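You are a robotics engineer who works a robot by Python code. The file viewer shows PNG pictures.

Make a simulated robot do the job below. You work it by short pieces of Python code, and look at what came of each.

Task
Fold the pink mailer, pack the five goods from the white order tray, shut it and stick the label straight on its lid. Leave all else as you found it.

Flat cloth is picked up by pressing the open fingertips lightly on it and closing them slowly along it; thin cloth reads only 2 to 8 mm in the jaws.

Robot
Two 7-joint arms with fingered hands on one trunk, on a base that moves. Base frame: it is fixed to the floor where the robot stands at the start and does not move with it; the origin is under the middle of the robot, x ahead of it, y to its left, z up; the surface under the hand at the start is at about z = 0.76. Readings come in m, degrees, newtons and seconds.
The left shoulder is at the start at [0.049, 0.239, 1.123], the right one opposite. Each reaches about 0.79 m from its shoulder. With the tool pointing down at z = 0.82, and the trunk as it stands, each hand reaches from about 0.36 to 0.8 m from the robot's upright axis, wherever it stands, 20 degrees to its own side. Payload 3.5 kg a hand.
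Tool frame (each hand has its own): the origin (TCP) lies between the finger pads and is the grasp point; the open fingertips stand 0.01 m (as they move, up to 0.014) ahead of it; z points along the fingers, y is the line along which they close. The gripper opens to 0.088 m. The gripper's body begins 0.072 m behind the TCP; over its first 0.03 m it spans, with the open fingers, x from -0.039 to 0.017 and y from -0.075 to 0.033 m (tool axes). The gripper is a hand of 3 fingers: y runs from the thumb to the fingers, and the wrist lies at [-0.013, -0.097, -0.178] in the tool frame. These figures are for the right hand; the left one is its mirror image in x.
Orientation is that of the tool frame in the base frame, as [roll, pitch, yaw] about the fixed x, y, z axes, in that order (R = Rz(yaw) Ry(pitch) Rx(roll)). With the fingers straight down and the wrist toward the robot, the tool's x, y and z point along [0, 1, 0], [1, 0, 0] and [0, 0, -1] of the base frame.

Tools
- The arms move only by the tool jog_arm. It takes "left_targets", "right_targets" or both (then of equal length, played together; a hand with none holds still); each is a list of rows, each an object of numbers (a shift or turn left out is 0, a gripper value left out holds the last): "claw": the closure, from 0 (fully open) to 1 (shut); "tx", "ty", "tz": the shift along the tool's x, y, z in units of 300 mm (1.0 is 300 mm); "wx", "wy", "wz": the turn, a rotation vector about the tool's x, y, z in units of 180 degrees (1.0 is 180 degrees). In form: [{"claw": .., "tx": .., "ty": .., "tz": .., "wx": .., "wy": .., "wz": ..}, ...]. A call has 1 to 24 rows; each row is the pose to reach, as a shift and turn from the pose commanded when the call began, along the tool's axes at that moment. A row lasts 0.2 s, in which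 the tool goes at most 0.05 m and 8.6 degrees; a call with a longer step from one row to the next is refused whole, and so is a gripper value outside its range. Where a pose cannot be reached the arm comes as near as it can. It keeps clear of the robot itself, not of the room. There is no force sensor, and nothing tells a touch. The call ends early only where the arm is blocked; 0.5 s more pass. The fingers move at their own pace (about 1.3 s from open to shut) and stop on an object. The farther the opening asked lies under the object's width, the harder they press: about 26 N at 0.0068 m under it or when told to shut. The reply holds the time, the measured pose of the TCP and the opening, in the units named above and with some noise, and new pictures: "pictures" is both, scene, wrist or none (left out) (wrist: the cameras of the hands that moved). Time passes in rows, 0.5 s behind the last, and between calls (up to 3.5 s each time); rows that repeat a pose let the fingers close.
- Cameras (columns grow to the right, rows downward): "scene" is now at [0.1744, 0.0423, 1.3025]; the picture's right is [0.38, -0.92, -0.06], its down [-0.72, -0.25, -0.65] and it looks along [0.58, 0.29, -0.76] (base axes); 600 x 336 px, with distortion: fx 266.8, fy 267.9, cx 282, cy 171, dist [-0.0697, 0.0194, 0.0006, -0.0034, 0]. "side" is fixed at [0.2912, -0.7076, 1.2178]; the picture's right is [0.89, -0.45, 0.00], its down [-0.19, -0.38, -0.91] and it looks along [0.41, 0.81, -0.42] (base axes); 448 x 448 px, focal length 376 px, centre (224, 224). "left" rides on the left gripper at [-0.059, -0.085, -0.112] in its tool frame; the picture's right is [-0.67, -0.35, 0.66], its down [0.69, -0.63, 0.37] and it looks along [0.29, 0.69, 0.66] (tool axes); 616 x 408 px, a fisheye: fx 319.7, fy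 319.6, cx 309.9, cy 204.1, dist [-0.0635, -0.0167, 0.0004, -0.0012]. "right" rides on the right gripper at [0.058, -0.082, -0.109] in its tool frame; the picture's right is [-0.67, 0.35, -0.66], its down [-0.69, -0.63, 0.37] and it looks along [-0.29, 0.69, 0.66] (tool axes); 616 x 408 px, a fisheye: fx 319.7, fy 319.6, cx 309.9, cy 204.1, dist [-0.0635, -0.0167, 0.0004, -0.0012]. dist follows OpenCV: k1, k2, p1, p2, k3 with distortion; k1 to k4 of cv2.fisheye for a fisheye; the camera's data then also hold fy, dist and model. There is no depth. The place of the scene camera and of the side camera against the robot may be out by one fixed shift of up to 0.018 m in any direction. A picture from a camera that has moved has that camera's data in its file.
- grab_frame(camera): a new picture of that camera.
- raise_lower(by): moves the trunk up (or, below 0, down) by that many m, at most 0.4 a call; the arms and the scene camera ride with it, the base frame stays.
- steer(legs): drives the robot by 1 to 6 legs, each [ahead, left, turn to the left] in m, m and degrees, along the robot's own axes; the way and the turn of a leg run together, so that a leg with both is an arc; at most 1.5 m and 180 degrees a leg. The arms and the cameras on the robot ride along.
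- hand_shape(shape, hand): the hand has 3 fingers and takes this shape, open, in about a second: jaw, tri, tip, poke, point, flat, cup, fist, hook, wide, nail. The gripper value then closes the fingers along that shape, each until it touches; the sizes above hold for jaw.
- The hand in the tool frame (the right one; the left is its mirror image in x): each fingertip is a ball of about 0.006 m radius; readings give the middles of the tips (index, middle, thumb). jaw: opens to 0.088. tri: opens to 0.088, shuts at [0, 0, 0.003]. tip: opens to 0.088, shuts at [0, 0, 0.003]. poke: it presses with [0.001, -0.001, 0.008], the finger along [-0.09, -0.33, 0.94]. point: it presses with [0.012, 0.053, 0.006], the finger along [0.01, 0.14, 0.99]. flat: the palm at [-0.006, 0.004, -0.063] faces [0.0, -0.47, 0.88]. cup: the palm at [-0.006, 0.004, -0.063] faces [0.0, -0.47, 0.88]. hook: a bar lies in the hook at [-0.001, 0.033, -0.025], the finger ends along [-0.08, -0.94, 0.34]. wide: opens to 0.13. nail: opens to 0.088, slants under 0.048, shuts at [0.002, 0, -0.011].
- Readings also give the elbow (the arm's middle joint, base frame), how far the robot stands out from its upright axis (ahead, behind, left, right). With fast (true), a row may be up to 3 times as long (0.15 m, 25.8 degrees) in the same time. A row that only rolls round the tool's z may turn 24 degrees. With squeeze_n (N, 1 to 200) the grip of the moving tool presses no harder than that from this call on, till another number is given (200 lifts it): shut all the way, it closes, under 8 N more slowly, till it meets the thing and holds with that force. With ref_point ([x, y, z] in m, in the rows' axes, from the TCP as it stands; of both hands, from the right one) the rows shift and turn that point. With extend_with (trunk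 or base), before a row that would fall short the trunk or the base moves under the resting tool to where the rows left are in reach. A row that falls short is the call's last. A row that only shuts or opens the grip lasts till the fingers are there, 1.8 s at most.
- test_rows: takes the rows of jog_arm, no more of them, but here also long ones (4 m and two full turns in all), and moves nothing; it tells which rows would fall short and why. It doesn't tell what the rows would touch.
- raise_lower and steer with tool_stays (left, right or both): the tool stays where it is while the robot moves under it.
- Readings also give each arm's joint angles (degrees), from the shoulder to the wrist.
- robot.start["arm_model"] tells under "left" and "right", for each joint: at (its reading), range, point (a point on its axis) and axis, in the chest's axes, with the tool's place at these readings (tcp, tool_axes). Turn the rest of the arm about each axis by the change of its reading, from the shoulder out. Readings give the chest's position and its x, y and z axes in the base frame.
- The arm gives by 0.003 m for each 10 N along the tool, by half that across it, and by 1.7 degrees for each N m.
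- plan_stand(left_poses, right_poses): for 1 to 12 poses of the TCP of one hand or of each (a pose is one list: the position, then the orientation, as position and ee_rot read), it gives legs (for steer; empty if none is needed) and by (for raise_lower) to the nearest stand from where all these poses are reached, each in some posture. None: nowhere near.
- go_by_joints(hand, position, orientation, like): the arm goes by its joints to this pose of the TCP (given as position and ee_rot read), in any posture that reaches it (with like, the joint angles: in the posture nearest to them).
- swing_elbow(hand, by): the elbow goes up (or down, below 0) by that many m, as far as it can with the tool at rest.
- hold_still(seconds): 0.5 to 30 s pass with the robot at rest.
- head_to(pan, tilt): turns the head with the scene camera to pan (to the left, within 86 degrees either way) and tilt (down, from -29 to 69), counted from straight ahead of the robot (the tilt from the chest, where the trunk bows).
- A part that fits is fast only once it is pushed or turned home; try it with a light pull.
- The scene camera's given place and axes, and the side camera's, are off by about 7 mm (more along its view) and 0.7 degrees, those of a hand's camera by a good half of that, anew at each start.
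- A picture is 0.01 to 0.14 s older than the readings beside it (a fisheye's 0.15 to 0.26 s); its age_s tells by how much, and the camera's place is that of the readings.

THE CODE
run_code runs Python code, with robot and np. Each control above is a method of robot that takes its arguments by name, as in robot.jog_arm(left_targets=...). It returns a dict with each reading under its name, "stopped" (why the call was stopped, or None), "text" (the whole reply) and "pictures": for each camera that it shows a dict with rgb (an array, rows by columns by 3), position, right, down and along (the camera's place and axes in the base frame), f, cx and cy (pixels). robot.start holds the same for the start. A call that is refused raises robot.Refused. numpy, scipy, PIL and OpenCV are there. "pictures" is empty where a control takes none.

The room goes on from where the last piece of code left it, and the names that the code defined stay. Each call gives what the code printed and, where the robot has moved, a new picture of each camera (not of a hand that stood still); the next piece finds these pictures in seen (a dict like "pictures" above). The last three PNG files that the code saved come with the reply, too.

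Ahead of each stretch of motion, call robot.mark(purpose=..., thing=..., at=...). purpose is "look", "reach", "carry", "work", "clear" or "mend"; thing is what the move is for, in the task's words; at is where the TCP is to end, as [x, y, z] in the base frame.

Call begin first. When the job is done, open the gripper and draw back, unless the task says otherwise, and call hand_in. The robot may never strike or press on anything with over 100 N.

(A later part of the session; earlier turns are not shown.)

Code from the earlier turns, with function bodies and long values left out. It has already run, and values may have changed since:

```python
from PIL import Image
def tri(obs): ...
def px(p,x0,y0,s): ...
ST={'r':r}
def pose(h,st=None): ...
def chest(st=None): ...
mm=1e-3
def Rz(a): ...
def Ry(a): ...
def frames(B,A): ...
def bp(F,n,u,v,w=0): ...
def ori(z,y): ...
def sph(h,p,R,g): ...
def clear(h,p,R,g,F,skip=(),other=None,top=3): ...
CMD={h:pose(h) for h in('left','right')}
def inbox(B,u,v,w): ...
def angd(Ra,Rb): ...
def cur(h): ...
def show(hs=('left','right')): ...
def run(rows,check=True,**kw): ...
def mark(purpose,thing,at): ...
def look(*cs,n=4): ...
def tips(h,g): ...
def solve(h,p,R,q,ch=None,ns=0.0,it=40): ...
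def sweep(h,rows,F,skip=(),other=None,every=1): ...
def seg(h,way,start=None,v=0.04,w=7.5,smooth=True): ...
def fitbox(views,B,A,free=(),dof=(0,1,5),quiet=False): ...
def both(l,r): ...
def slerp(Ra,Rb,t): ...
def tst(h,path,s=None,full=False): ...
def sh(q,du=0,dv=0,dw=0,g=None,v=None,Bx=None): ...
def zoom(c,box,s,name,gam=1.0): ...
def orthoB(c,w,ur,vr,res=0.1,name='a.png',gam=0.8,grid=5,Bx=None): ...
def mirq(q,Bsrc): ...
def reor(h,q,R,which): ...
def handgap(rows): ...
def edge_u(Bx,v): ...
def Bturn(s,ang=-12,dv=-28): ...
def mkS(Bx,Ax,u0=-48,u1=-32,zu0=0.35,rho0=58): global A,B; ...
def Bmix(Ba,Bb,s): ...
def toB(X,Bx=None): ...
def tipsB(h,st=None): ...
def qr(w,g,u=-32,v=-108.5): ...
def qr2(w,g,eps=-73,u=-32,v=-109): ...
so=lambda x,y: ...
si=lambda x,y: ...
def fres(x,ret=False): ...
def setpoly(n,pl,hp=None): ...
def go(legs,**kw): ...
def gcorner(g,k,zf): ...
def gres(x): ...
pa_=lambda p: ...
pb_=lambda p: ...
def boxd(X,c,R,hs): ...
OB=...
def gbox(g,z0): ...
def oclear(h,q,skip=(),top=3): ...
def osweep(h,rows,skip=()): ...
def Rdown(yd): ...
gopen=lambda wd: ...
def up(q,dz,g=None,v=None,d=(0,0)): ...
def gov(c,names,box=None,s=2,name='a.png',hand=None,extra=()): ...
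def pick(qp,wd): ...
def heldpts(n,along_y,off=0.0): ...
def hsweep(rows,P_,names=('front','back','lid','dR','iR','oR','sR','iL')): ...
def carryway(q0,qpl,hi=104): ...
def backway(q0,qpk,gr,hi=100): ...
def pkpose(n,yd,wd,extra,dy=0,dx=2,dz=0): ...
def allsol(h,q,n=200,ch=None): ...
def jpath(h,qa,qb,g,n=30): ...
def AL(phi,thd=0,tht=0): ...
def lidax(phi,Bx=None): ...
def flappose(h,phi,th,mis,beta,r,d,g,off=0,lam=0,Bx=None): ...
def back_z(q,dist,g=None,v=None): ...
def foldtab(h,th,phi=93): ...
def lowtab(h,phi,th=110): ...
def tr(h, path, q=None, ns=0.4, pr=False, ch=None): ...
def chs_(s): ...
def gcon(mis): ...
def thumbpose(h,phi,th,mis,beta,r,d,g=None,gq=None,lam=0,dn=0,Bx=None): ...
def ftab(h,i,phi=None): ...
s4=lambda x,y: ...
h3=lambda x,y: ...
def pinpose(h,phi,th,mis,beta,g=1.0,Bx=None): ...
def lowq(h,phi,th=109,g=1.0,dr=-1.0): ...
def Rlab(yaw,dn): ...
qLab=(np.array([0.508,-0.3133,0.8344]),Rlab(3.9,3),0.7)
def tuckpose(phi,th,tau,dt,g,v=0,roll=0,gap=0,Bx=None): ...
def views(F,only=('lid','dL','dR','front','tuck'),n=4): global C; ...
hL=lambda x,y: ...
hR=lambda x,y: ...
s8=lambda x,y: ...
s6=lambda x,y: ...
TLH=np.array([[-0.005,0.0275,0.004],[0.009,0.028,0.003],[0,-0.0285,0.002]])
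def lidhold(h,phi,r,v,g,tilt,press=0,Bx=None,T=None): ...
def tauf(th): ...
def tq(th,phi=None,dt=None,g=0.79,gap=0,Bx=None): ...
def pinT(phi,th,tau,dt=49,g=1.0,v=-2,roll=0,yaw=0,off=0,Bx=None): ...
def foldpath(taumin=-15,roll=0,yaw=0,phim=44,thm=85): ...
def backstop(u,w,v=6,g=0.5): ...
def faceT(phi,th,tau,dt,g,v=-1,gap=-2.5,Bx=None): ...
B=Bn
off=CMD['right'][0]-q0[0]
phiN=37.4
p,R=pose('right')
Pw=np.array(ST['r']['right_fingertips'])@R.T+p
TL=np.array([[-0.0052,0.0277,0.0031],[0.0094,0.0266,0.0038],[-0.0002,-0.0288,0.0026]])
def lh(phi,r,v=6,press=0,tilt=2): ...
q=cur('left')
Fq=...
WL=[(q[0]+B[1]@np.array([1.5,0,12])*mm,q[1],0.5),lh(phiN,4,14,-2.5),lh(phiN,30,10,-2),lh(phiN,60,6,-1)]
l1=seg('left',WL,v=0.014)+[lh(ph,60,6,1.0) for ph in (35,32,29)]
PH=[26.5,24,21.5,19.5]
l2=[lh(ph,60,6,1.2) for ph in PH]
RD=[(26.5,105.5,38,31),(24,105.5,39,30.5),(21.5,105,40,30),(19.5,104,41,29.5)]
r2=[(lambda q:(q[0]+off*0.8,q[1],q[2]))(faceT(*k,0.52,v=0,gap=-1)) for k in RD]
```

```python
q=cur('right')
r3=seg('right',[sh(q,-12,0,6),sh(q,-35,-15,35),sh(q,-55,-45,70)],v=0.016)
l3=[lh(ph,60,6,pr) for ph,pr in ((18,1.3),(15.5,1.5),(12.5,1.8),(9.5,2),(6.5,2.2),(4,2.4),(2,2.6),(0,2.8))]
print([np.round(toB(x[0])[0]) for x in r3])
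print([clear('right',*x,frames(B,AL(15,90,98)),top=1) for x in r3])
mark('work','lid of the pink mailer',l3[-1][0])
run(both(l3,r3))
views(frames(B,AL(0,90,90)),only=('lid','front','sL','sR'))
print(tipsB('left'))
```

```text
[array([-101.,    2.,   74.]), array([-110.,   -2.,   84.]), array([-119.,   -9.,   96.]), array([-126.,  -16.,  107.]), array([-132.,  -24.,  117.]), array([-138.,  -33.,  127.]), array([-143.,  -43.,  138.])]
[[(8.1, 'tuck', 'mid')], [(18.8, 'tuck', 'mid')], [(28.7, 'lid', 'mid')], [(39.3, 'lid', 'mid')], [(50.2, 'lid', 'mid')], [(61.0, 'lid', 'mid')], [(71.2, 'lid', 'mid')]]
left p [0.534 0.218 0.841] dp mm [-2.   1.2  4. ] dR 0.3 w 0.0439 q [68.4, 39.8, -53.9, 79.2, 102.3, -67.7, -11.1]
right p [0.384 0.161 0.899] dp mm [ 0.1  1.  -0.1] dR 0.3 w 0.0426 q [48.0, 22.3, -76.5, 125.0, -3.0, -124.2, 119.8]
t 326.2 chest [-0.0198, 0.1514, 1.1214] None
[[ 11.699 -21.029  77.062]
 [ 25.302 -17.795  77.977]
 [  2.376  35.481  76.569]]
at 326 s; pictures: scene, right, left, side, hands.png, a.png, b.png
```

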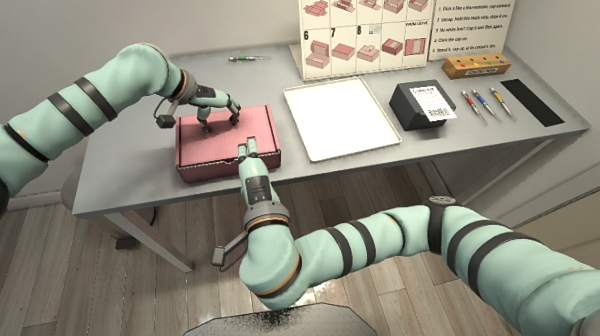

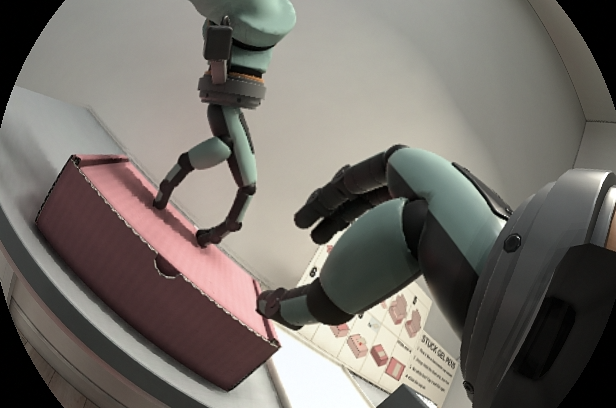

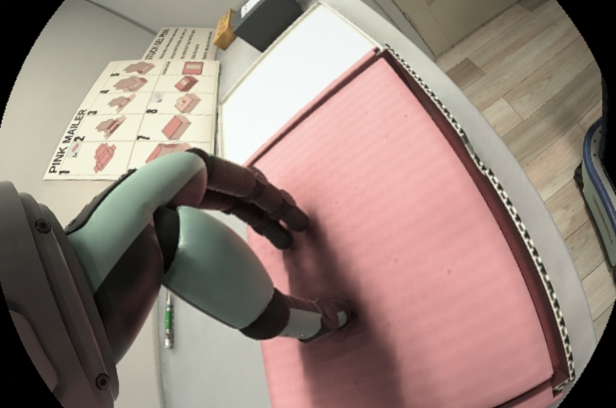

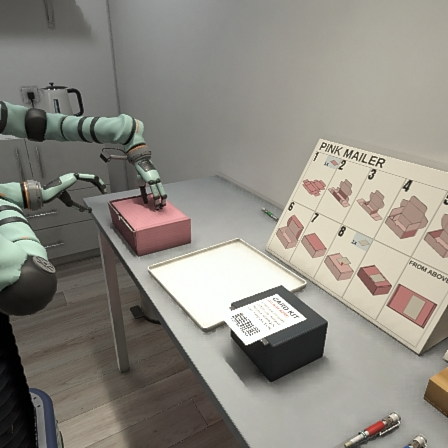

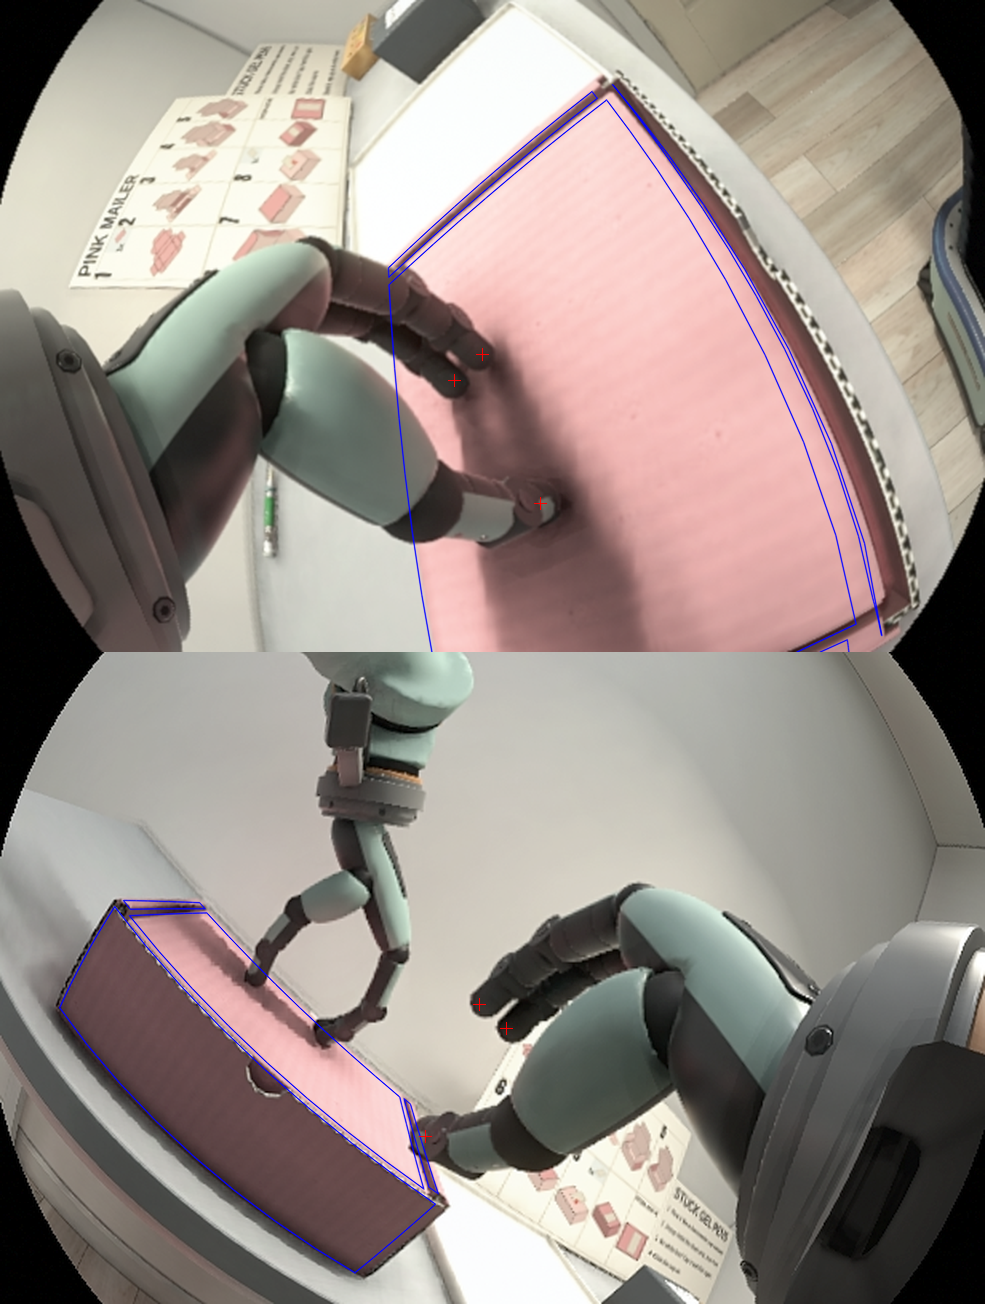

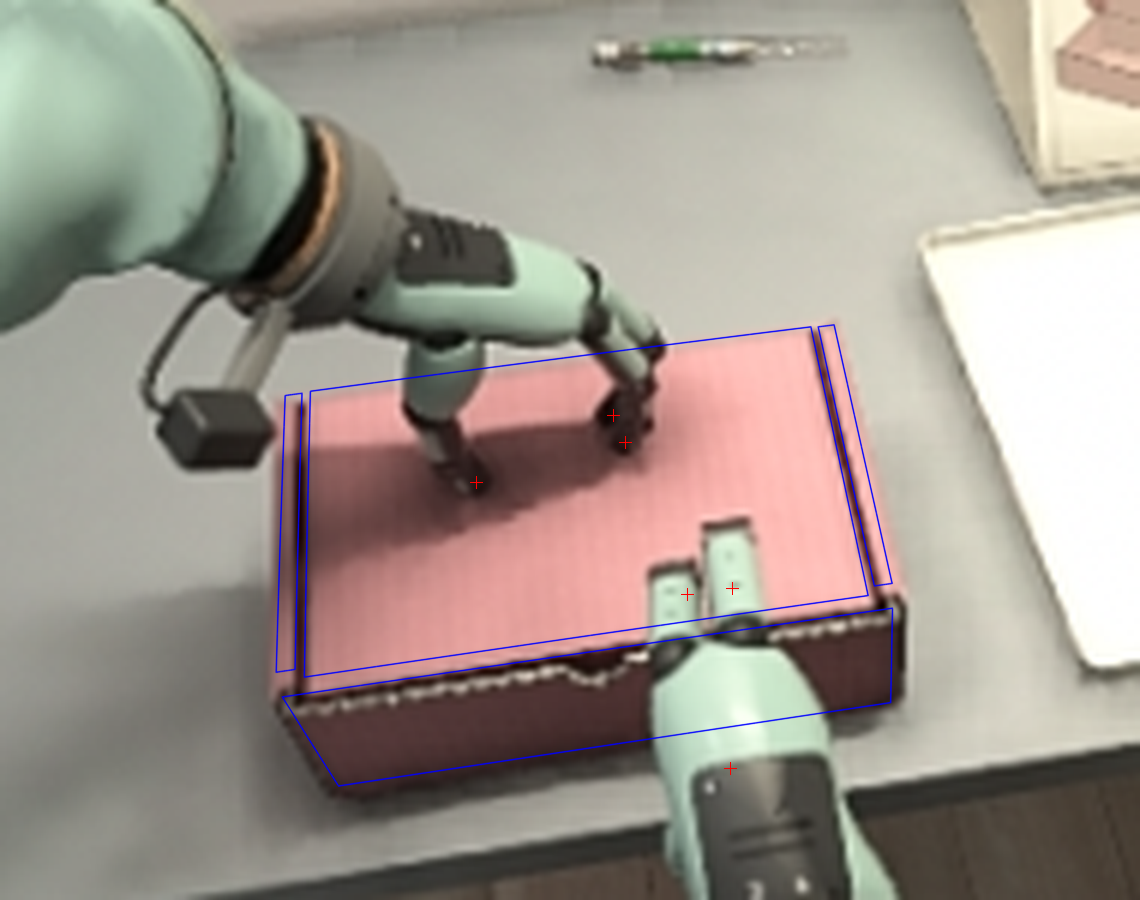

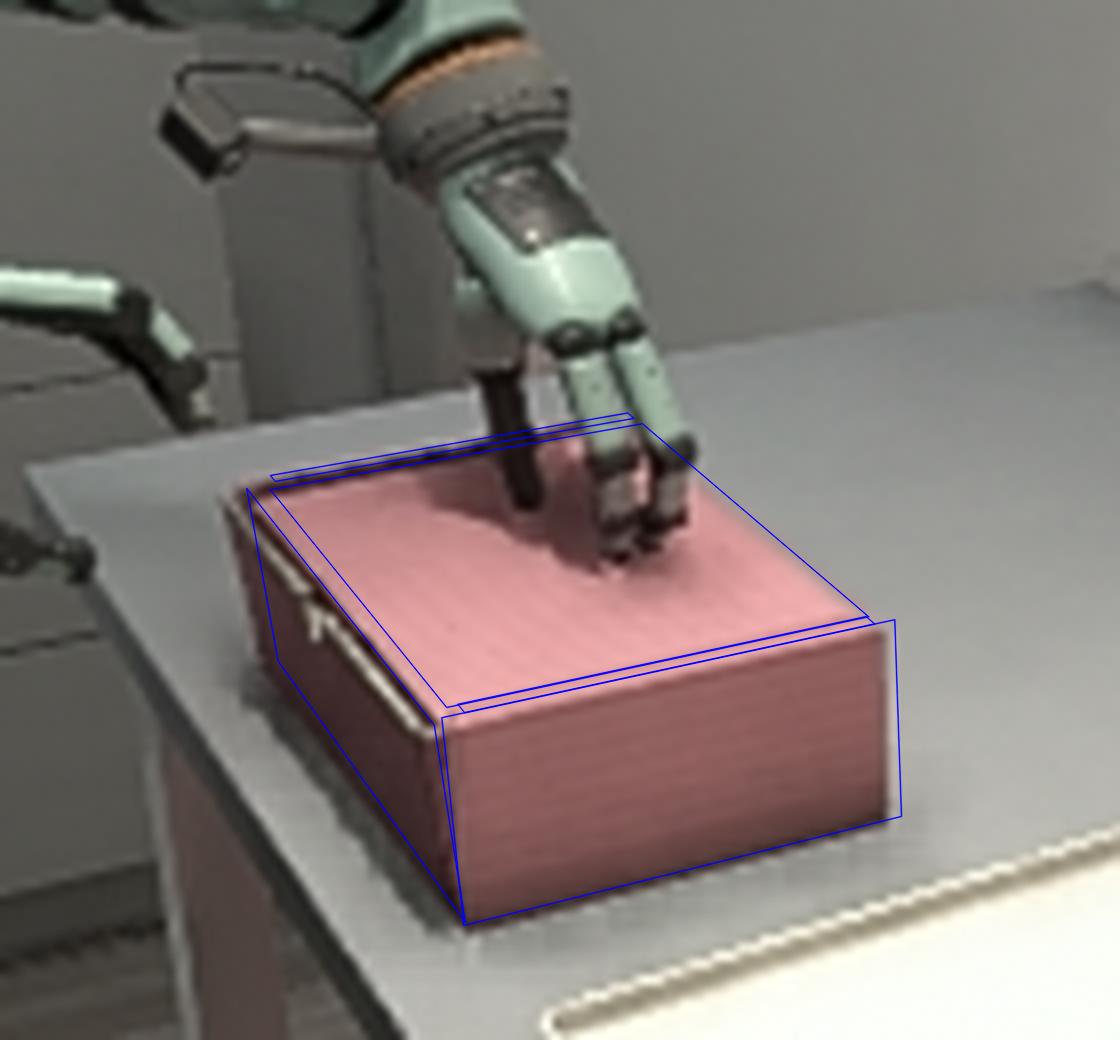

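```python
def crop(c,box,s,gam=0.7):
    im=Image.fromarray(np.clip(255*(np.asarray(c['rgb'],float)/255)**gam,0,255).astype(np.uint8)).crop(box); return np.array(im.resize((int(im.width*s),int(im.height*s)),Image.LANCZOS))
C=look('left','right','scene','side',n=8)
Image.fromarray(np.vstack([np.hstack([crop(C['left'],(350,30,430,90),7),crop(C['left'],(510,348,590,408),7)]),np.hstack([crop(C['right'],(55,140,135,200),7),crop(C['right'],(220,300,300,360),7)])])).save('z.png')
```

```text
at 326 s; pictures: z.png
```

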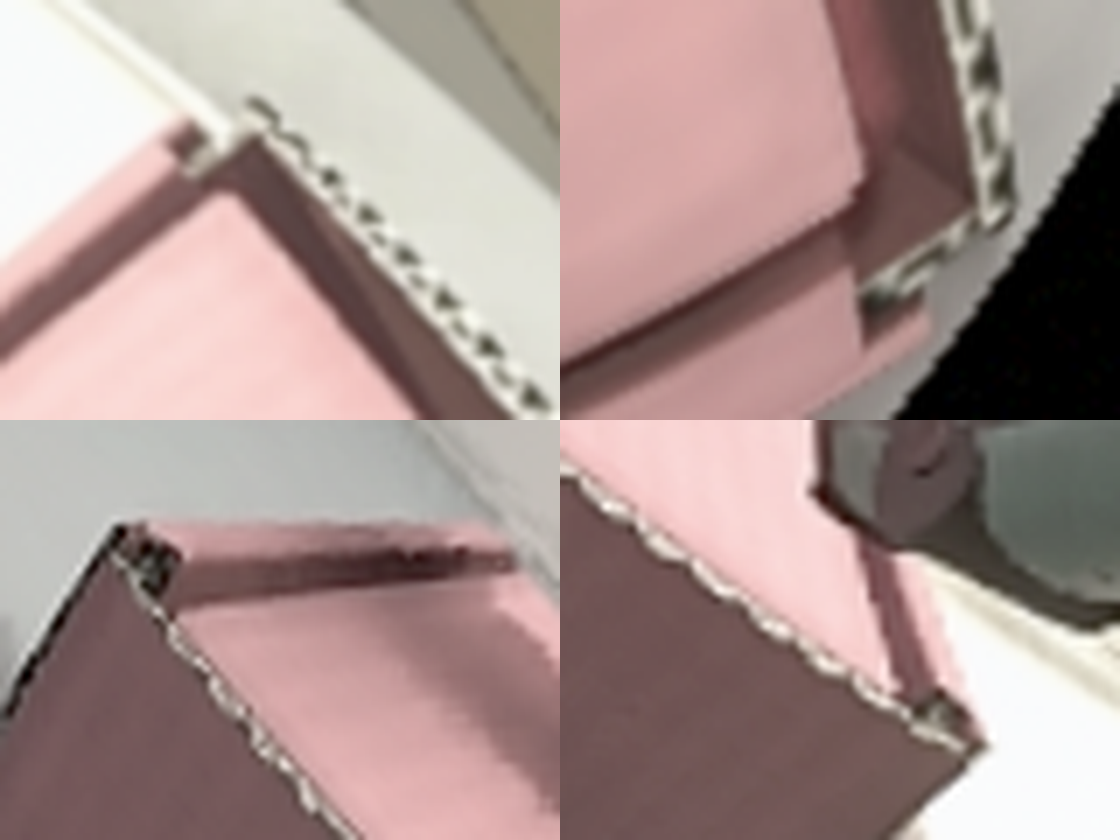

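```python
print(OB); print(qLab)
q=cur('right')
for dn in (3,12,20):
  for yw in (-20,4,25):
    ql=(qLab[0],Rlab(yw,dn),0.7); pre=(qLab[0]+np.array([-0.06,0,0.01]),ql[1],0.7)
    mid=(np.array([0.42,-0.05,0.89]),slerp(q[1],ql[1],0.5),0.7)
    print(dn,yw,tr('right',[q,mid,pre,ql]))
```

```text
{'disp': (array([ 0.585, -0.308,  0.796]), array([[ 0.998, -0.066,  0.   ],
       [ 0.066,  0.998,  0.   ],
       [ 0.   ,  0.   ,  1.   ]]), array([0.055, 0.059, 0.036])), 'label': (array([ 0.555, -0.31 ,  0.834]), array([[ 0.998, -0.068,  0.   ],
       [ 0.068,  0.998,  0.   ],
       [ 0.   ,  0.   ,  1.   ]]), array([0.058, 0.039, 0.001])), 'board': (array([ 0.844, -0.255,  0.889]), array([[ 0.85 , -0.078,  0.521],
       [ 0.067,  0.997,  0.041],
       [-0.522,  0.   ,  0.853]]), array([0.003, 0.25 , 0.153])), 'rimR': (array([ 0.612, -0.207,  0.766]), array([[ 0.993, -0.118,  0.   ],
       [ 0.118,  0.993,  0.   ],
       [ 0.   ,  0.   ,  1.   ]]), array([0.13 , 0.002, 0.006])), 'rimL': (array([0.582, 0.034, 0.766]), array([[ 0.993, -0.118,  0.   ],
       [ 0.118,  0.993,  0.   ],
       [ 0.   ,  0.   ,  1.   ]]), array([0.13 , 0.002, 0.006])), 'rimF': (array([ 0.723, -0.07 ,  0.766]), array([[ 0.993, -0.118,  0.   ],
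       [ 0.118,  0.993,  0.   ],
       [ 0.   ,  0.   ,  1.   ]]), array([0.002, 0.125, 0.006])), 'rimN': (array([ 0.471, -0.1  ,  0.766]), array([[ 0.993, -0.118,  0.   ],
       [ 0.118,  0.993,  0.   ],
       [ 0.   ,  0.   ,  1.   ]]), array([0.002, 0.125, 0.006]))}
(array([ 0.508, -0.313,  0.834]), array([[-0.068,  0.052,  0.996],
       [ 0.998,  0.004,  0.068],
       [ 0.   ,  0.999, -0.052]]), 0.7)
3 -20 (array([ 14.,  41., -21.,  71., -90., -75., 171.]), np.float64(6.4), 1, array([ 0.08, -0.28,  0.88]))
3 4 (array([ 19.,  56., -40.,  66., -90., -82., 171.]), np.float64(111.8), 1, array([ 0.1 , -0.32,  0.94]))
3 25 (array([ 29.,  63., -58.,  55., -90., -97., 171.]), np.float64(214.7), 1, array([ 0.13, -0.34,  0.97]))
12 -20 (array([ 16.,  54., -35.,  82., -66., -77., 163.]), np.float64(0.0), 7, array([ 0.08, -0.32,  0.93]))
12 4 (array([ 16.,  61., -38.,  74., -90., -70., 171.]), np.float64(82.6), 1, array([ 0.08, -0.34,  0.96]))
12 25 (array([ 31.,  70., -64.,  62., -90., -87., 171.]), np.float64(192.0), 1, array([ 0.13, -0.35,  1.  ]))
20 -20 (array([ 19.,  63., -44.,  90., -50., -77., 158.]), np.float64(0.0), 10, array([ 0.09, -0.34,  0.96]))
20 4 (array([ 14.,  65., -35.,  80., -90., -58., 171.]), np.float64(57.6), 1, array([ 0.07, -0.35,  0.97]))
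20 25 (array([ 35.,  75., -70.,  68., -90., -79., 171.]), np.float64(175.3), 1, array([ 0.13, -0.36,  1.03]))
at 326 s; pictures: none, as the robot has not moved
```

```python
def Rl2(labyaw,dn,yw,roll=0): return Rz(labyaw)@Ry(dn)@Rz(yw)@ori((1,0,0),(0,0,1))@Rz(-roll)
print(np.round(Rl2(3.9,3,0)-Rlab(3.9,3),3).max())
q=cur('right')
for dn in (6,10,14):
  for yw in (-20,-30,-40):
    R=Rl2(3.9,dn,yw); ql=(qLab[0],R,0.7); pre=(qLab[0]+np.array([-0.05,0.02,0.0]),R,0.7)
    mid=(np.array([0.40,-0.05,0.89]),slerp(q[1],R,0.6),0.7)
    a=tr('right',[q,mid,pre,ql]); upq=(qLab[0]+np.array([-0.06,0,0.05]),R,1)
    qp=(inbox(B,-47,0,88),Rl2(2.8,10,yw),1)
    b=tr('right',[ql,upq,up(qp,0.04),qp],q=a[0])
    print(dn,yw,a[:3],b[:3],tst('right',[mid,pre,ql,upq,up(qp,0.04),qp])[:80],oclear('right',ql,skip=('label',),top=1),clear('right',*ql,None,top=1),clear('right',qp[0],qp[1],0.97,frames(B,AL(0,90,90)),top=2))
```

```text
-0.0
6 -20 (array([ 13.,  45., -24.,  74., -90., -71., 171.]), np.float64(7.4), 1) (array([ 34., -12., -51.,  58., -79., -97., 131.]), np.float64(0.0), 4) right hand would fall short: row 5 (row 5: the arm would meet the robot's body;  [(15.5, 'disp', 'thb')] [(19.8, 'table', 'cam')] [(1.5, 'lid', 'thb'), (1.5, 'tuck', 'thb')]
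6 -30 (array([ 20.,  51., -40.,  75., -63., -89., 165.]), np.float64(0.0), 7) (array([  43.,  -17.,  -54.,   45.,  -61., -116.,  138.]), np.float64(0.0), 6) OK [(15.7, 'disp', 'thb')] [(2.6, 'table', 'cam')] [(1.2, 'lid', 'thb'), (1.4, 'tuck', 'thb')]
6 -40 (array([  24.,   49.,  -45.,   75.,  -51., -100.,  159.]), np.float64(0.0), 13) (array([  60.,  -22.,  -74.,   20.,  -11., -140.,  160.]), np.float64(32.2), 1) right hand would fall short: row 5, 6 (row 5: the arm would meet the robot's bod [(15.9, 'disp', 'thb')] [(-16.6, 'table', 'cam')] [(-6.8, 'table', 'cam'), (-0.0, 'front', 'thb')]
10 -20 (array([ 15.,  53., -32.,  78., -77., -74., 168.]), np.float64(0.0), 4) (array([ 36., -11., -53.,  58., -76., -99., 131.]), np.float64(0.0), 9) OK [(16.9, 'disp', 'thb')] [(25.2, 'table', 'cam')] [(1.5, 'lid', 'thb'), (1.5, 'tuck', 'thb')]
10 -30 (array([ 22.,  56., -47.,  80., -54., -91., 162.]), np.float64(0.0), 10) (array([  44.,  -16.,  -56.,   45.,  -59., -117.,  138.]), np.float64(0.0), 7) OK [(17.1, 'disp', 'thb')] [(7.9, 'table', 'cam')] [(1.2, 'lid', 'thb'), (1.4, 'tuck', 'thb')]
10 -40 (array([ 25.,  52., -48.,  79., -46., -99., 155.]), np.float64(0.0), 15) (array([  60.,  -22.,  -74.,   20.,  -12., -140.,  160.]), np.float64(32.3), 1) right hand would fall short: row 5, 6 (row 5: the arm would meet the robot's bod [(17.3, 'disp', 'thb')] [(-11.3, 'table', 'cam')] [(-6.8, 'table', 'cam'), (-0.0, 'front', 'thb')]
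14 -20 (array([ 18.,  60., -42.,  82., -65., -77., 166.]), np.float64(0.0), 6) (array([  37.,  -10.,  -56.,   58.,  -71., -101.,  132.]), np.float64(0.0), 11) OK [(17.2, 'disp', 'idx')] [(31.0, 'table', 'cam')] [(1.5, 'lid', 'thb'), (1.5, 'tuck', 'thb')]
14 -30 (array([ 24.,  60., -52.,  84., -48., -91., 159.]), np.float64(0.0), 13) (array([  44.,  -16.,  -57.,   45.,  -57., -118.,  138.]), np.float64(0.0), 7) OK [(16.7, 'disp', 'idx')] [(13.8, 'table', 'cam')] [(1.2, 'lid', 'thb'), (1.4, 'tuck', 'thb')]
14 -40 (array([ 26.,  56., -51.,  83., -41., -98., 152.]), np.float64(0.0), 15) (array([  60.,  -22.,  -74.,   20.,  -12., -140.,  160.]), np.float64(32.3), 1) right hand would fall short: row 5, 6 (row 5: the arm would meet the robot's bod [(16.4, 'disp', 'idx')] [(-5.4, 'table', 'cam')] [(-6.8, 'table', 'cam'), (-0.0, 'front', 'thb')]
at 326 s; pictures: scene, side
```

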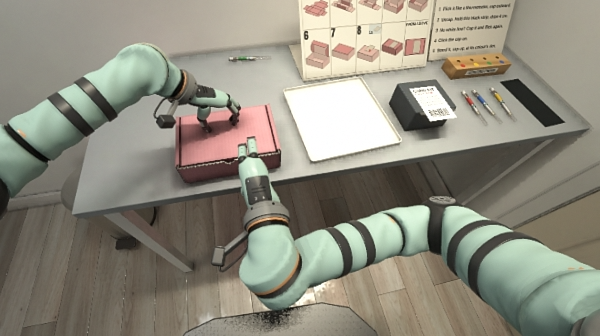

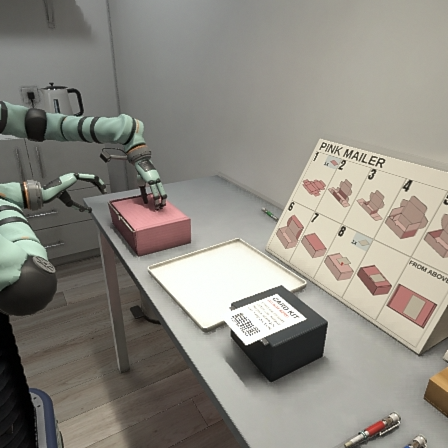

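```python
ch0=chest(); q=cur('right'); Q0=ST['r']['right_joint angles']
def chm(dx,dy,dz,yaw=0):
    b=np.array([-0.0475,0.1535,0]); return (b+Rz(yaw)@(ch0[0]-b)+np.array([dx,dy,dz]),Rz(yaw)@ch0[1])
for dy,dz,dx in ((0,0,0),(0,-0.06,0),(0,0.06,0),(-0.1,0,0),(-0.2,0,0),(-0.3,0,0),(0,0,-0.05),(0,0,0.05)):
  for yw in (0,-12,-22):
    ch=chm(dx,dy,dz); R=Rl2(3.9,10,yw); ql=(qLab[0],R,0.7); pre=(qLab[0]+np.array([-0.05,0.02,0.0]),R,0.7)
    q_=(q[0]+np.array([dx,dy,dz]),q[1],q[2])
    a=tr('right',[q_,pre,ql],ch=ch)
    upq=(qLab[0]+np.array([-0.06,0,0.05]),R,1); qp=(inbox(B,-47,0,88),Rl2(2.8,10,yw),1)
    b=tr('right',[ql,upq,up(qp,0.04),qp],q=a[0],ch=ch)
    print((dx,dy,dz),yw,'pick',a[0],a[1],a[2],'| place',b[0],b[1],b[2])
```

```text
(0, 0, 0) 0 pick [ 17.  60. -39.  72. -90. -73. 171.] 88.4 1 | place [ 30.   0. -54.  74. -86. -75. 132.] 73.8 1
(0, 0, 0) -12 pick [ 13.  52. -28.  76. -90. -67. 171.] 26.8 1 | place [ 31.  -7. -51.  66. -84. -86. 130.] 10.7 1
(0, 0, 0) -22 pick [ 16.  54. -36.  78. -72. -77. 167.] 0.0 5 | place [  37.  -12.  -54.   56.  -73. -102.  132.] 0.0 10
(0, 0, -0.06) 0 pick [ 12.  65. -29.  84. -90. -63. 171.] 63.1 1 | place [ 30.   2. -51.  87. -82. -69. 117.] 51.3 1
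(0, 0, -0.06) -12 pick [  9.  58. -22.  88. -84. -60. 170.] 0.0 2 | place [ 33.  -4. -52.  80. -78. -83. 116.] 0.0 7
(0, 0, -0.06) -22 pick [ 19.  67. -43.  92. -56. -83. 162.] 0.0 7 | place [  41.   -6.  -58.   71.  -62. -104.  120.] 0.0 13
(0, 0, 0.06) 0 pick [ 22.  53. -46.  57. -90. -81. 171.] 119.1 1 | place [ 32.  -3. -56.  57. -87. -84. 148.] 100.0 1
(0, 0, 0.06) -12 pick [ 18.  47. -36.  60. -90. -77. 171.] 62.5 1 | place [ 34. -12. -51.  45. -84. -95. 147.] 42.3 1
(0, 0, 0.06) -22 pick [ 17.  41. -28.  62. -90. -75. 171.] 20.3 1 | place [  43.  -20.  -53.   27.  -67. -112.  155.] 0.0 1
(0, -0.1, 0) 0 pick [ 16.  53. -37.  84. -90. -68. 171.] 24.2 1 | place [ 44. -16. -59.  46. -77. -88. 142.] 7.5 1
(0, -0.1, 0) -12 pick [ 23.  55. -51.  87. -65. -84. 165.] 0.0 7 | place [  60.  -22.  -83.   26.  -28. -115.  155.] 39.0 1
(0, -0.1, 0) -22 pick [ 27.  54. -57.  88. -52. -96. 158.] 0.0 14 | place [  66.  -22.  -93.   19.   -2. -128.  159.] 115.5 1
(0, -0.2, 0) 0 pick [ 31.  53. -63.  91. -65. -85. 166.] 0.0 6 | place [  67.  -22.  -91.   28.  -23. -107.  154.] 126.9 1
(0, -0.2, 0) -12 pick [ 35.  50. -68.  92. -51. -98. 157.] 0.0 15 | place [  69.  -22.  -96.    3.  -12. -106.  155.] 301.1 1
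(0, -0.2, 0) -22 pick [  35.   45.  -66.   90.  -45. -106.  150.] 0.0 18 | place [  73.  -22.  -96.   24.    7. -129.  153.] 194.7 1
(0, -0.3, 0) 0 pick [ 43.  43. -78.  91. -51. -98. 158.] 0.0 14 | place [  75.  -21.  -92.   29.  -14. -104.  147.] 210.9 1
(0, -0.3, 0) -12 pick [  42.   37.  -75.   89.  -44. -107.  150.] 0.0 21 | place [  81.  -21.  -99.   25.    8. -120.  150.] 293.4 1
(0, -0.3, 0) -22 pick [  41.   32.  -72.   86.  -40. -113.  145.] 0.0 21 | place [  88.  -20. -108.   26.   31. -130.  153.] 320.0 1
(-0.05, 0, 0) 0 pick [ 28.  57. -45.  61. -90. -71. 171.] 99.5 1 | place [ 38.  -1. -51.  64. -85. -74. 138.] 79.8 1
(-0.05, 0, 0) -12 pick [ 23.  50. -33.  65. -90. -66. 171.] 36.7 1 | place [ 40.  -9. -48.  54. -82. -86. 136.] 15.1 1
(-0.05, 0, 0) -22 pick [ 25.  49. -36.  67. -76. -72. 169.] 0.0 3 | place [  47.  -15.  -50.   41.  -69. -101.  140.] 0.0 8
(0.05, 0, 0) 0 pick [  7.  63. -34.  81. -90. -75. 171.] 83.4 1 | place [ 23.   2. -57.  82. -89. -76. 128.] 73.1 1
(0.05, 0, 0) -12 pick [  3.  54. -24.  85. -90. -69. 171.] 23.4 1 | place [ 23.  -6. -55.  75. -88. -87. 126.] 11.9 1
(0.05, 0, 0) -22 pick [  7.  56. -32.  87. -73. -80. 166.] 0.0 6 | place [  28.  -11.  -57.   66.  -77. -103.  127.] 0.0 10
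at 326 s; pictures: none, as the robot has not moved
```

```python
for yw in (-10,0,10,20):
    R=Rl2(3.9,6,yw); ql=(qLab[0],R,0.7); pre=(qLab[0]+np.array([-0.08,0.0,0.02]),R,0.7)
    Qp,e,mg=solve('right',pre[0],R,[21,54,-41,61,40,85,-23],ns=0.4,it=80)
    a=tr('right',[pre,ql],q=Qp)
    upq=(qLab[0]+np.array([-0.06,0,0.05]),R,1); qp=(inbox(B,-47,0,88),Rl2(2.8,10,yw),1)
    b=tr('right',[ql,upq,up(qp,0.04),qp],q=a[0])
    print(yw,'pre',Qp.round(),round(e,1),round(mg),'pick',a[:3],'| place',b, clear('right',*ql,None,top=1))
allsol('right',(qLab[0]+np.array([-0.08,0.0,0.02]),Rl2(3.9,6,0),0.7))
print('here'); allsol('right',cur('right'))
```

```text
-10 pre [  1.  61. -30.  89.  51.  82. -44.] 0.0 55 pick (array([ 17.,  54., -36.,  70.,  50.,  78., -36.]), np.float64(0.0), 61) | place (array([  32.,   -5.,  -53.,   68.,   48.,   86., -100.]), np.float64(0.0), 18, array([ 0.14, -0.02,  0.84])) [(34.3, 'table', 'cam')]
0 pre [  4.  65. -35.  84.  45.  85. -31.] 0.0 60 pick (array([ 20.,  56., -40.,  64.,  43.,  81., -22.]), np.float64(0.0), 62) | place (array([ 30.,   0., -53.,  74.,  51.,  74., -90.]), np.float64(0.0), 23, array([ 0.14, -0.05,  0.84])) [(43.0, 'table', 'flg')]
10 pre [  8.  67. -40.  77.  37.  90. -19.] 0.0 67 pick (array([ 24.,  57., -45.,  55.,  33.,  87.,  -9.]), np.float64(0.0), 53) | place (array([ 29.,   5., -53.,  79.,  52.,  64., -78.]), np.float64(0.0), 28, array([ 0.14, -0.08,  0.83])) [(38.9, 'table', 'flg')]
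20 pre [ 12.  68. -44.  69.  28.  96.  -8.] 0.0 67 pick (array([ 30.,  55., -49.,  42.,  22.,  96.,   2.]), np.float64(0.0), 40) | place (array([ 29.,  10., -52.,  81.,  50.,  56., -63.]), np.float64(0.0), 33, array([ 0.14, -0.1 ,  0.84])) [(30.5, 'table', 'flg')]
   [-5. 42. -0. 83. 17. 60. -4.] marg 61 elbow [-0.02 -0.29  0.89]
   [  0.  61. -26.  84.  41.  79. -26.] marg 60 elbow [ 0.02 -0.35  0.95]
   [ 14.  72. -54.  84.  51.  98. -39.] marg 60 elbow [ 0.07 -0.37  1.  ]
   [  0.  19.  26.  84. -30.  55.  29.] marg 42 elbow [-0.   -0.2   0.83]
   [ 42.  77. -97.  85.  55. 124. -52.] marg 40 elbow [ 0.14 -0.36  1.04]
   [  7.   8.  42.  84. -56.  63.  42.] marg 31 elbow [ 0.03 -0.15  0.82]
   [  50.   75. -111.   85.  -27. -133. -139.] marg 31 elbow [ 0.16 -0.36  1.05]
   [  -5.   38.    5.   83. -140.  -58. -148.] marg 24 elbow [-0.02 -0.28  0.88]
here
   [ 11.   2. -52. 123. -43. -73.  70.] marg 21 elbow [ 0.04 -0.07  0.81]
   [  12.    2.  -52.  123.   97.   74. -150.] marg 21 elbow [ 0.04 -0.08  0.81]
   [  29.   14.  -63.  124.   94.  100. -148.] marg 20 elbow [ 0.14 -0.13  0.84]
   [  30.   15.  -64.  124.  -24. -101.   94.] marg 20 elbow [ 0.15 -0.13  0.84]
   [  56.   23.  -82.  124.    9. -134.  133.] marg 20 elbow [ 0.26 -0.14  0.92]
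   [  54.   23.  -81.  124.   89.  132. -147.] marg 20 elbow [ 0.25 -0.14  0.92]
   [ 125.   -1. -130.  123.   93. -145. -133.] marg 17 elbow [0.29 0.07 1.2 ]
   [ 120.    2. -128.  123.  146.  153.  -81.] marg 11 elbow [0.31 0.05 1.19]
at 326 s; pictures: none, as the robot has not moved
```

```python
Q0=np.array(ST['r']['right_joint angles']); Fb=frames(B,AL(0,90,90)); lsp=sph('left',*cur('left'))
for pre_p in ((0.40,-0.31,0.87),(0.43,-0.31,0.86)):
  for like in ([0,19,26,84,-30,55,29],[-5,42,0,83,17,60,-4],[0,61,-26,84,41,79,-26],[14,72,-54,84,51,98,-39]):
    R=Rl2(3.9,8,5); Qp,e,mg=solve('right',np.array(pre_p),R,like,ns=0.0,it=60)
    P=jpath('right',Q0,Qp,0.6,n=25); X=np.array([p[0] for p in P]); L=np.linalg.norm(np.diff(X,axis=0),axis=1).sum(); A=sum(angd(a[1],b[1]) for a,b in zip(P[:-1],P[1:]))
    print(pre_p,Qp.round(),'len %.2f turn %.0f'%(L,A),'x',X[:,0].min().round(2),X[:,0].max().round(2),'z',X[:,2].min().round(2),X[:,2].max().round(2),osweep('right',P)[0],sweep('right',{'right':P},Fb,other=lsp)[0])
    if like[0]==-5 and pre_p[0]==0.40:
        for p in P[::3]: print('     ',p[0].round(3),'z',p[1][:,2].round(2),'y',p[1][:,1].round(2))
```

```text
(0.4, -0.31, 0.87) [ -6.  23.  26.  90. -29.  54.  36.] len 0.61 turn 70 x 0.38 0.54 z 0.85 0.9 ((45.7, 'label', 'thb'), 22) ((6.2, 'oR', 'thb'), 10)
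(0.4, -0.31, 0.87) [-11.  47.   1.  90.  18.  60.  -0.] len 0.62 turn 104 x 0.38 0.46 z 0.74 0.9 ((-4.1, 'rimL', 'idx'), 14) ((-17.6, 'table', 'mid'), 12)
      [0.383 0.158 0.901] z [ 0.76  0.04 -0.65] y [0.65 0.03 0.76]
      [0.406 0.151 0.835] z [ 0.57  0.09 -0.82] y [0.81 0.12 0.58]
      [0.42  0.136 0.786] z [ 0.42  0.18 -0.89] y [0.87 0.2  0.45]
      [0.433 0.108 0.755] z [ 0.34  0.29 -0.89] y [0.88 0.24 0.41]
      [0.445 0.063 0.742] z [ 0.36  0.41 -0.84] y [0.84 0.24 0.48]
      [ 0.456 -0.004  0.748] z [ 0.48  0.48 -0.74] y [0.77 0.18 0.61]
      [ 0.458 -0.092  0.772] z [ 0.66  0.47 -0.59] y [0.63 0.09 0.77]
      [ 0.442 -0.198  0.812] z [ 0.85  0.36 -0.39] y [0.41 0.01 0.91]
      [ 0.4  -0.31  0.87] z [ 0.98  0.15 -0.14] y [0.14 0.01 0.99]
(0.4, -0.31, 0.87) [ -6.  67. -25.  90.  41.  80. -23.] len 0.67 turn 136 x 0.37 0.41 z 0.7 0.9 ((31.1, 'rimN', 'mid'), 17) ((2.1, 'table', 'mid'), 6)
(0.4, -0.31, 0.87) [ 10.  79. -55.  91.  49. 100. -37.] len 0.72 turn 160 x 0.32 0.4 z 0.68 0.9 ((58.5, 'rimN', 'mid'), 19) ((20.8, 'table', 'mid'), 5)
(0.43, -0.31, 0.86) [ -1.  23.  24.  84. -30.  55.  34.] len 0.62 turn 66 x 0.38 0.56 z 0.85 0.9 ((26.0, 'label', 'thb'), 22) ((5.5, 'iR', 'thb'), 9)
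(0.43, -0.31, 0.86) [-5. 46. -2. 84. 17. 60.  1.] len 0.63 turn 103 x 0.38 0.48 z 0.74 0.9 ((-4.2, 'rimL', 'mid'), 14) ((-20.1, 'table', 'thb'), 15)
(0.43, -0.31, 0.86) [  1.  64. -28.  84.  40.  78. -21.] len 0.68 turn 135 x 0.38 0.44 z 0.69 0.9 ((4.7, 'rimN', 'mid'), 18) ((-17.6, 'table', 'mid'), 17)
(0.43, -0.31, 0.86) [ 15.  75. -56.  85.  50.  96. -33.] len 0.73 turn 158 x 0.34 0.43 z 0.67 0.9 ((29.0, 'rimN', 'mid'), 20) ((2.8, 'table', 'mid'), 19)
at 326 s; pictures: none, as the robot has not moved
```

```python
zl1=lambda x,y:px((x,y),350,30,7); zl2=lambda x,y:px((x-560,y),510,348,7); zr1=lambda x,y:px((x,y-420),55,140,7); zr2=lambda x,y:px((x-560,y-420),220,300,7)
for n,a,b in [('front top L',zl2(1000,222),zr1(120,535)),('front top R',zl1(255,110),zr2(980,745)),('strip L front inner',zl2(860,290),zr1(180,558)),('strip R front inner',zl1(180,150),zr2(930,690))]:
    X,e=tri([(C['left'],a),(C['right'],b)]); print(n,toB(X).round(1),e)
Image.fromarray(np.vstack([crop(C['right'],(30,135,170,235),8),crop(C['side'],(100,192,200,222),11.2)])).save('z.png')
```

```text
front top L [[-85.5 104.8  73.1]] [array([-0.1, -0.1]), array([-0.1, -0.1])]
front top R [[ -80.7 -110.    71.2]] [array([-1.5, -1.8]), array([-1.9,  0.5])]
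strip L front inner [[-76.2 101.8  73.9]] [array([-1.3, -2.4]), array([-0.9, -1.5])]
strip R front inner [[ -72.3 -106.1   72.4]] [array([0.8, 0.9]), array([ 0.9, -0.3])]
at 326 s; pictures: z.png
```

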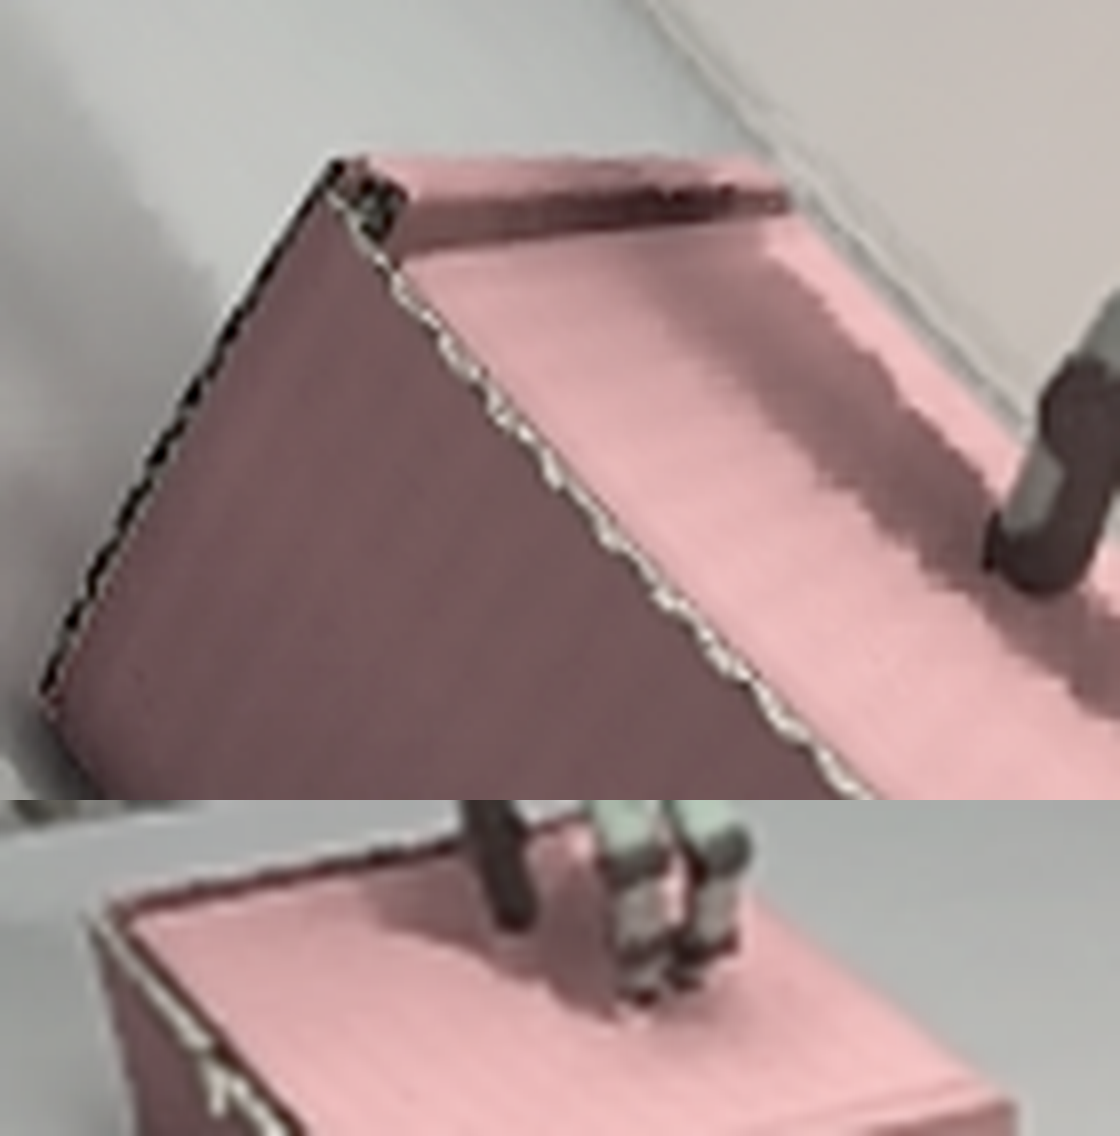

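```python
def fitpts(VW,B,A,free=(),dof=(0,1,5)): return fitbox(VW,B,A,free=free,dof=dof)
VW=[(C['left'],{('front',-140,108):zl2(992,218),('front',-140,-108):zl1(250,122),('lid',278.7,-100.2,-1.2):zl1(228,192),('lid',278.7,100.2,-1.2):zl2(864,183)}),
    (C['right'],{('front',-140,108):zr1(118,545),('front',-140,-108):zr2(975,748),('base',-72.3,108):px((48,700),30,135,8)}),
    (C['side'],{('base',-73.3,-109.5):s8(466,927),('base',73.3,-109.5):s8(887,820)}),
    (C['scene'],{('front',-140,-108):s6(899,612),('front',-140,108):s6(282,712),('lid',141.1,-100.2):s6(812,330)})]
Bn,An=fitbox(VW,B,AL(0,90,90),free=('lid','front','back'),dof=(0,1,5)); print('phi',180-An['back']-An['lid'])
views(frames(Bn,An),only=('lid','front','sL','sR'))
```

```text
box [0.521 0.209 0.761] rpy [0.  0.  4.2] {'back': 95.1, 'lid': 85.4, 'ebL': 90.0, 'ebR': 90.0, 'oL': 90.0, 'front': 85.0, 'efL': 90.0, 'efR': 90.0, 'sL': 90.0, 'iL': 90.0, 'oR': 90.0, 'sR': 90.0, 'iR': 90.0, 'dL': 90.0, 'dR': 90.0, 'tuck': 90.0} res [1.3 1.  0.5 0.2 5.5 4.9 3.4 0.6 1.3 0.9 1.7 0.8]
phi -0.43197763910904996
at 326 s; pictures: hands.png, a.png, b.png
```

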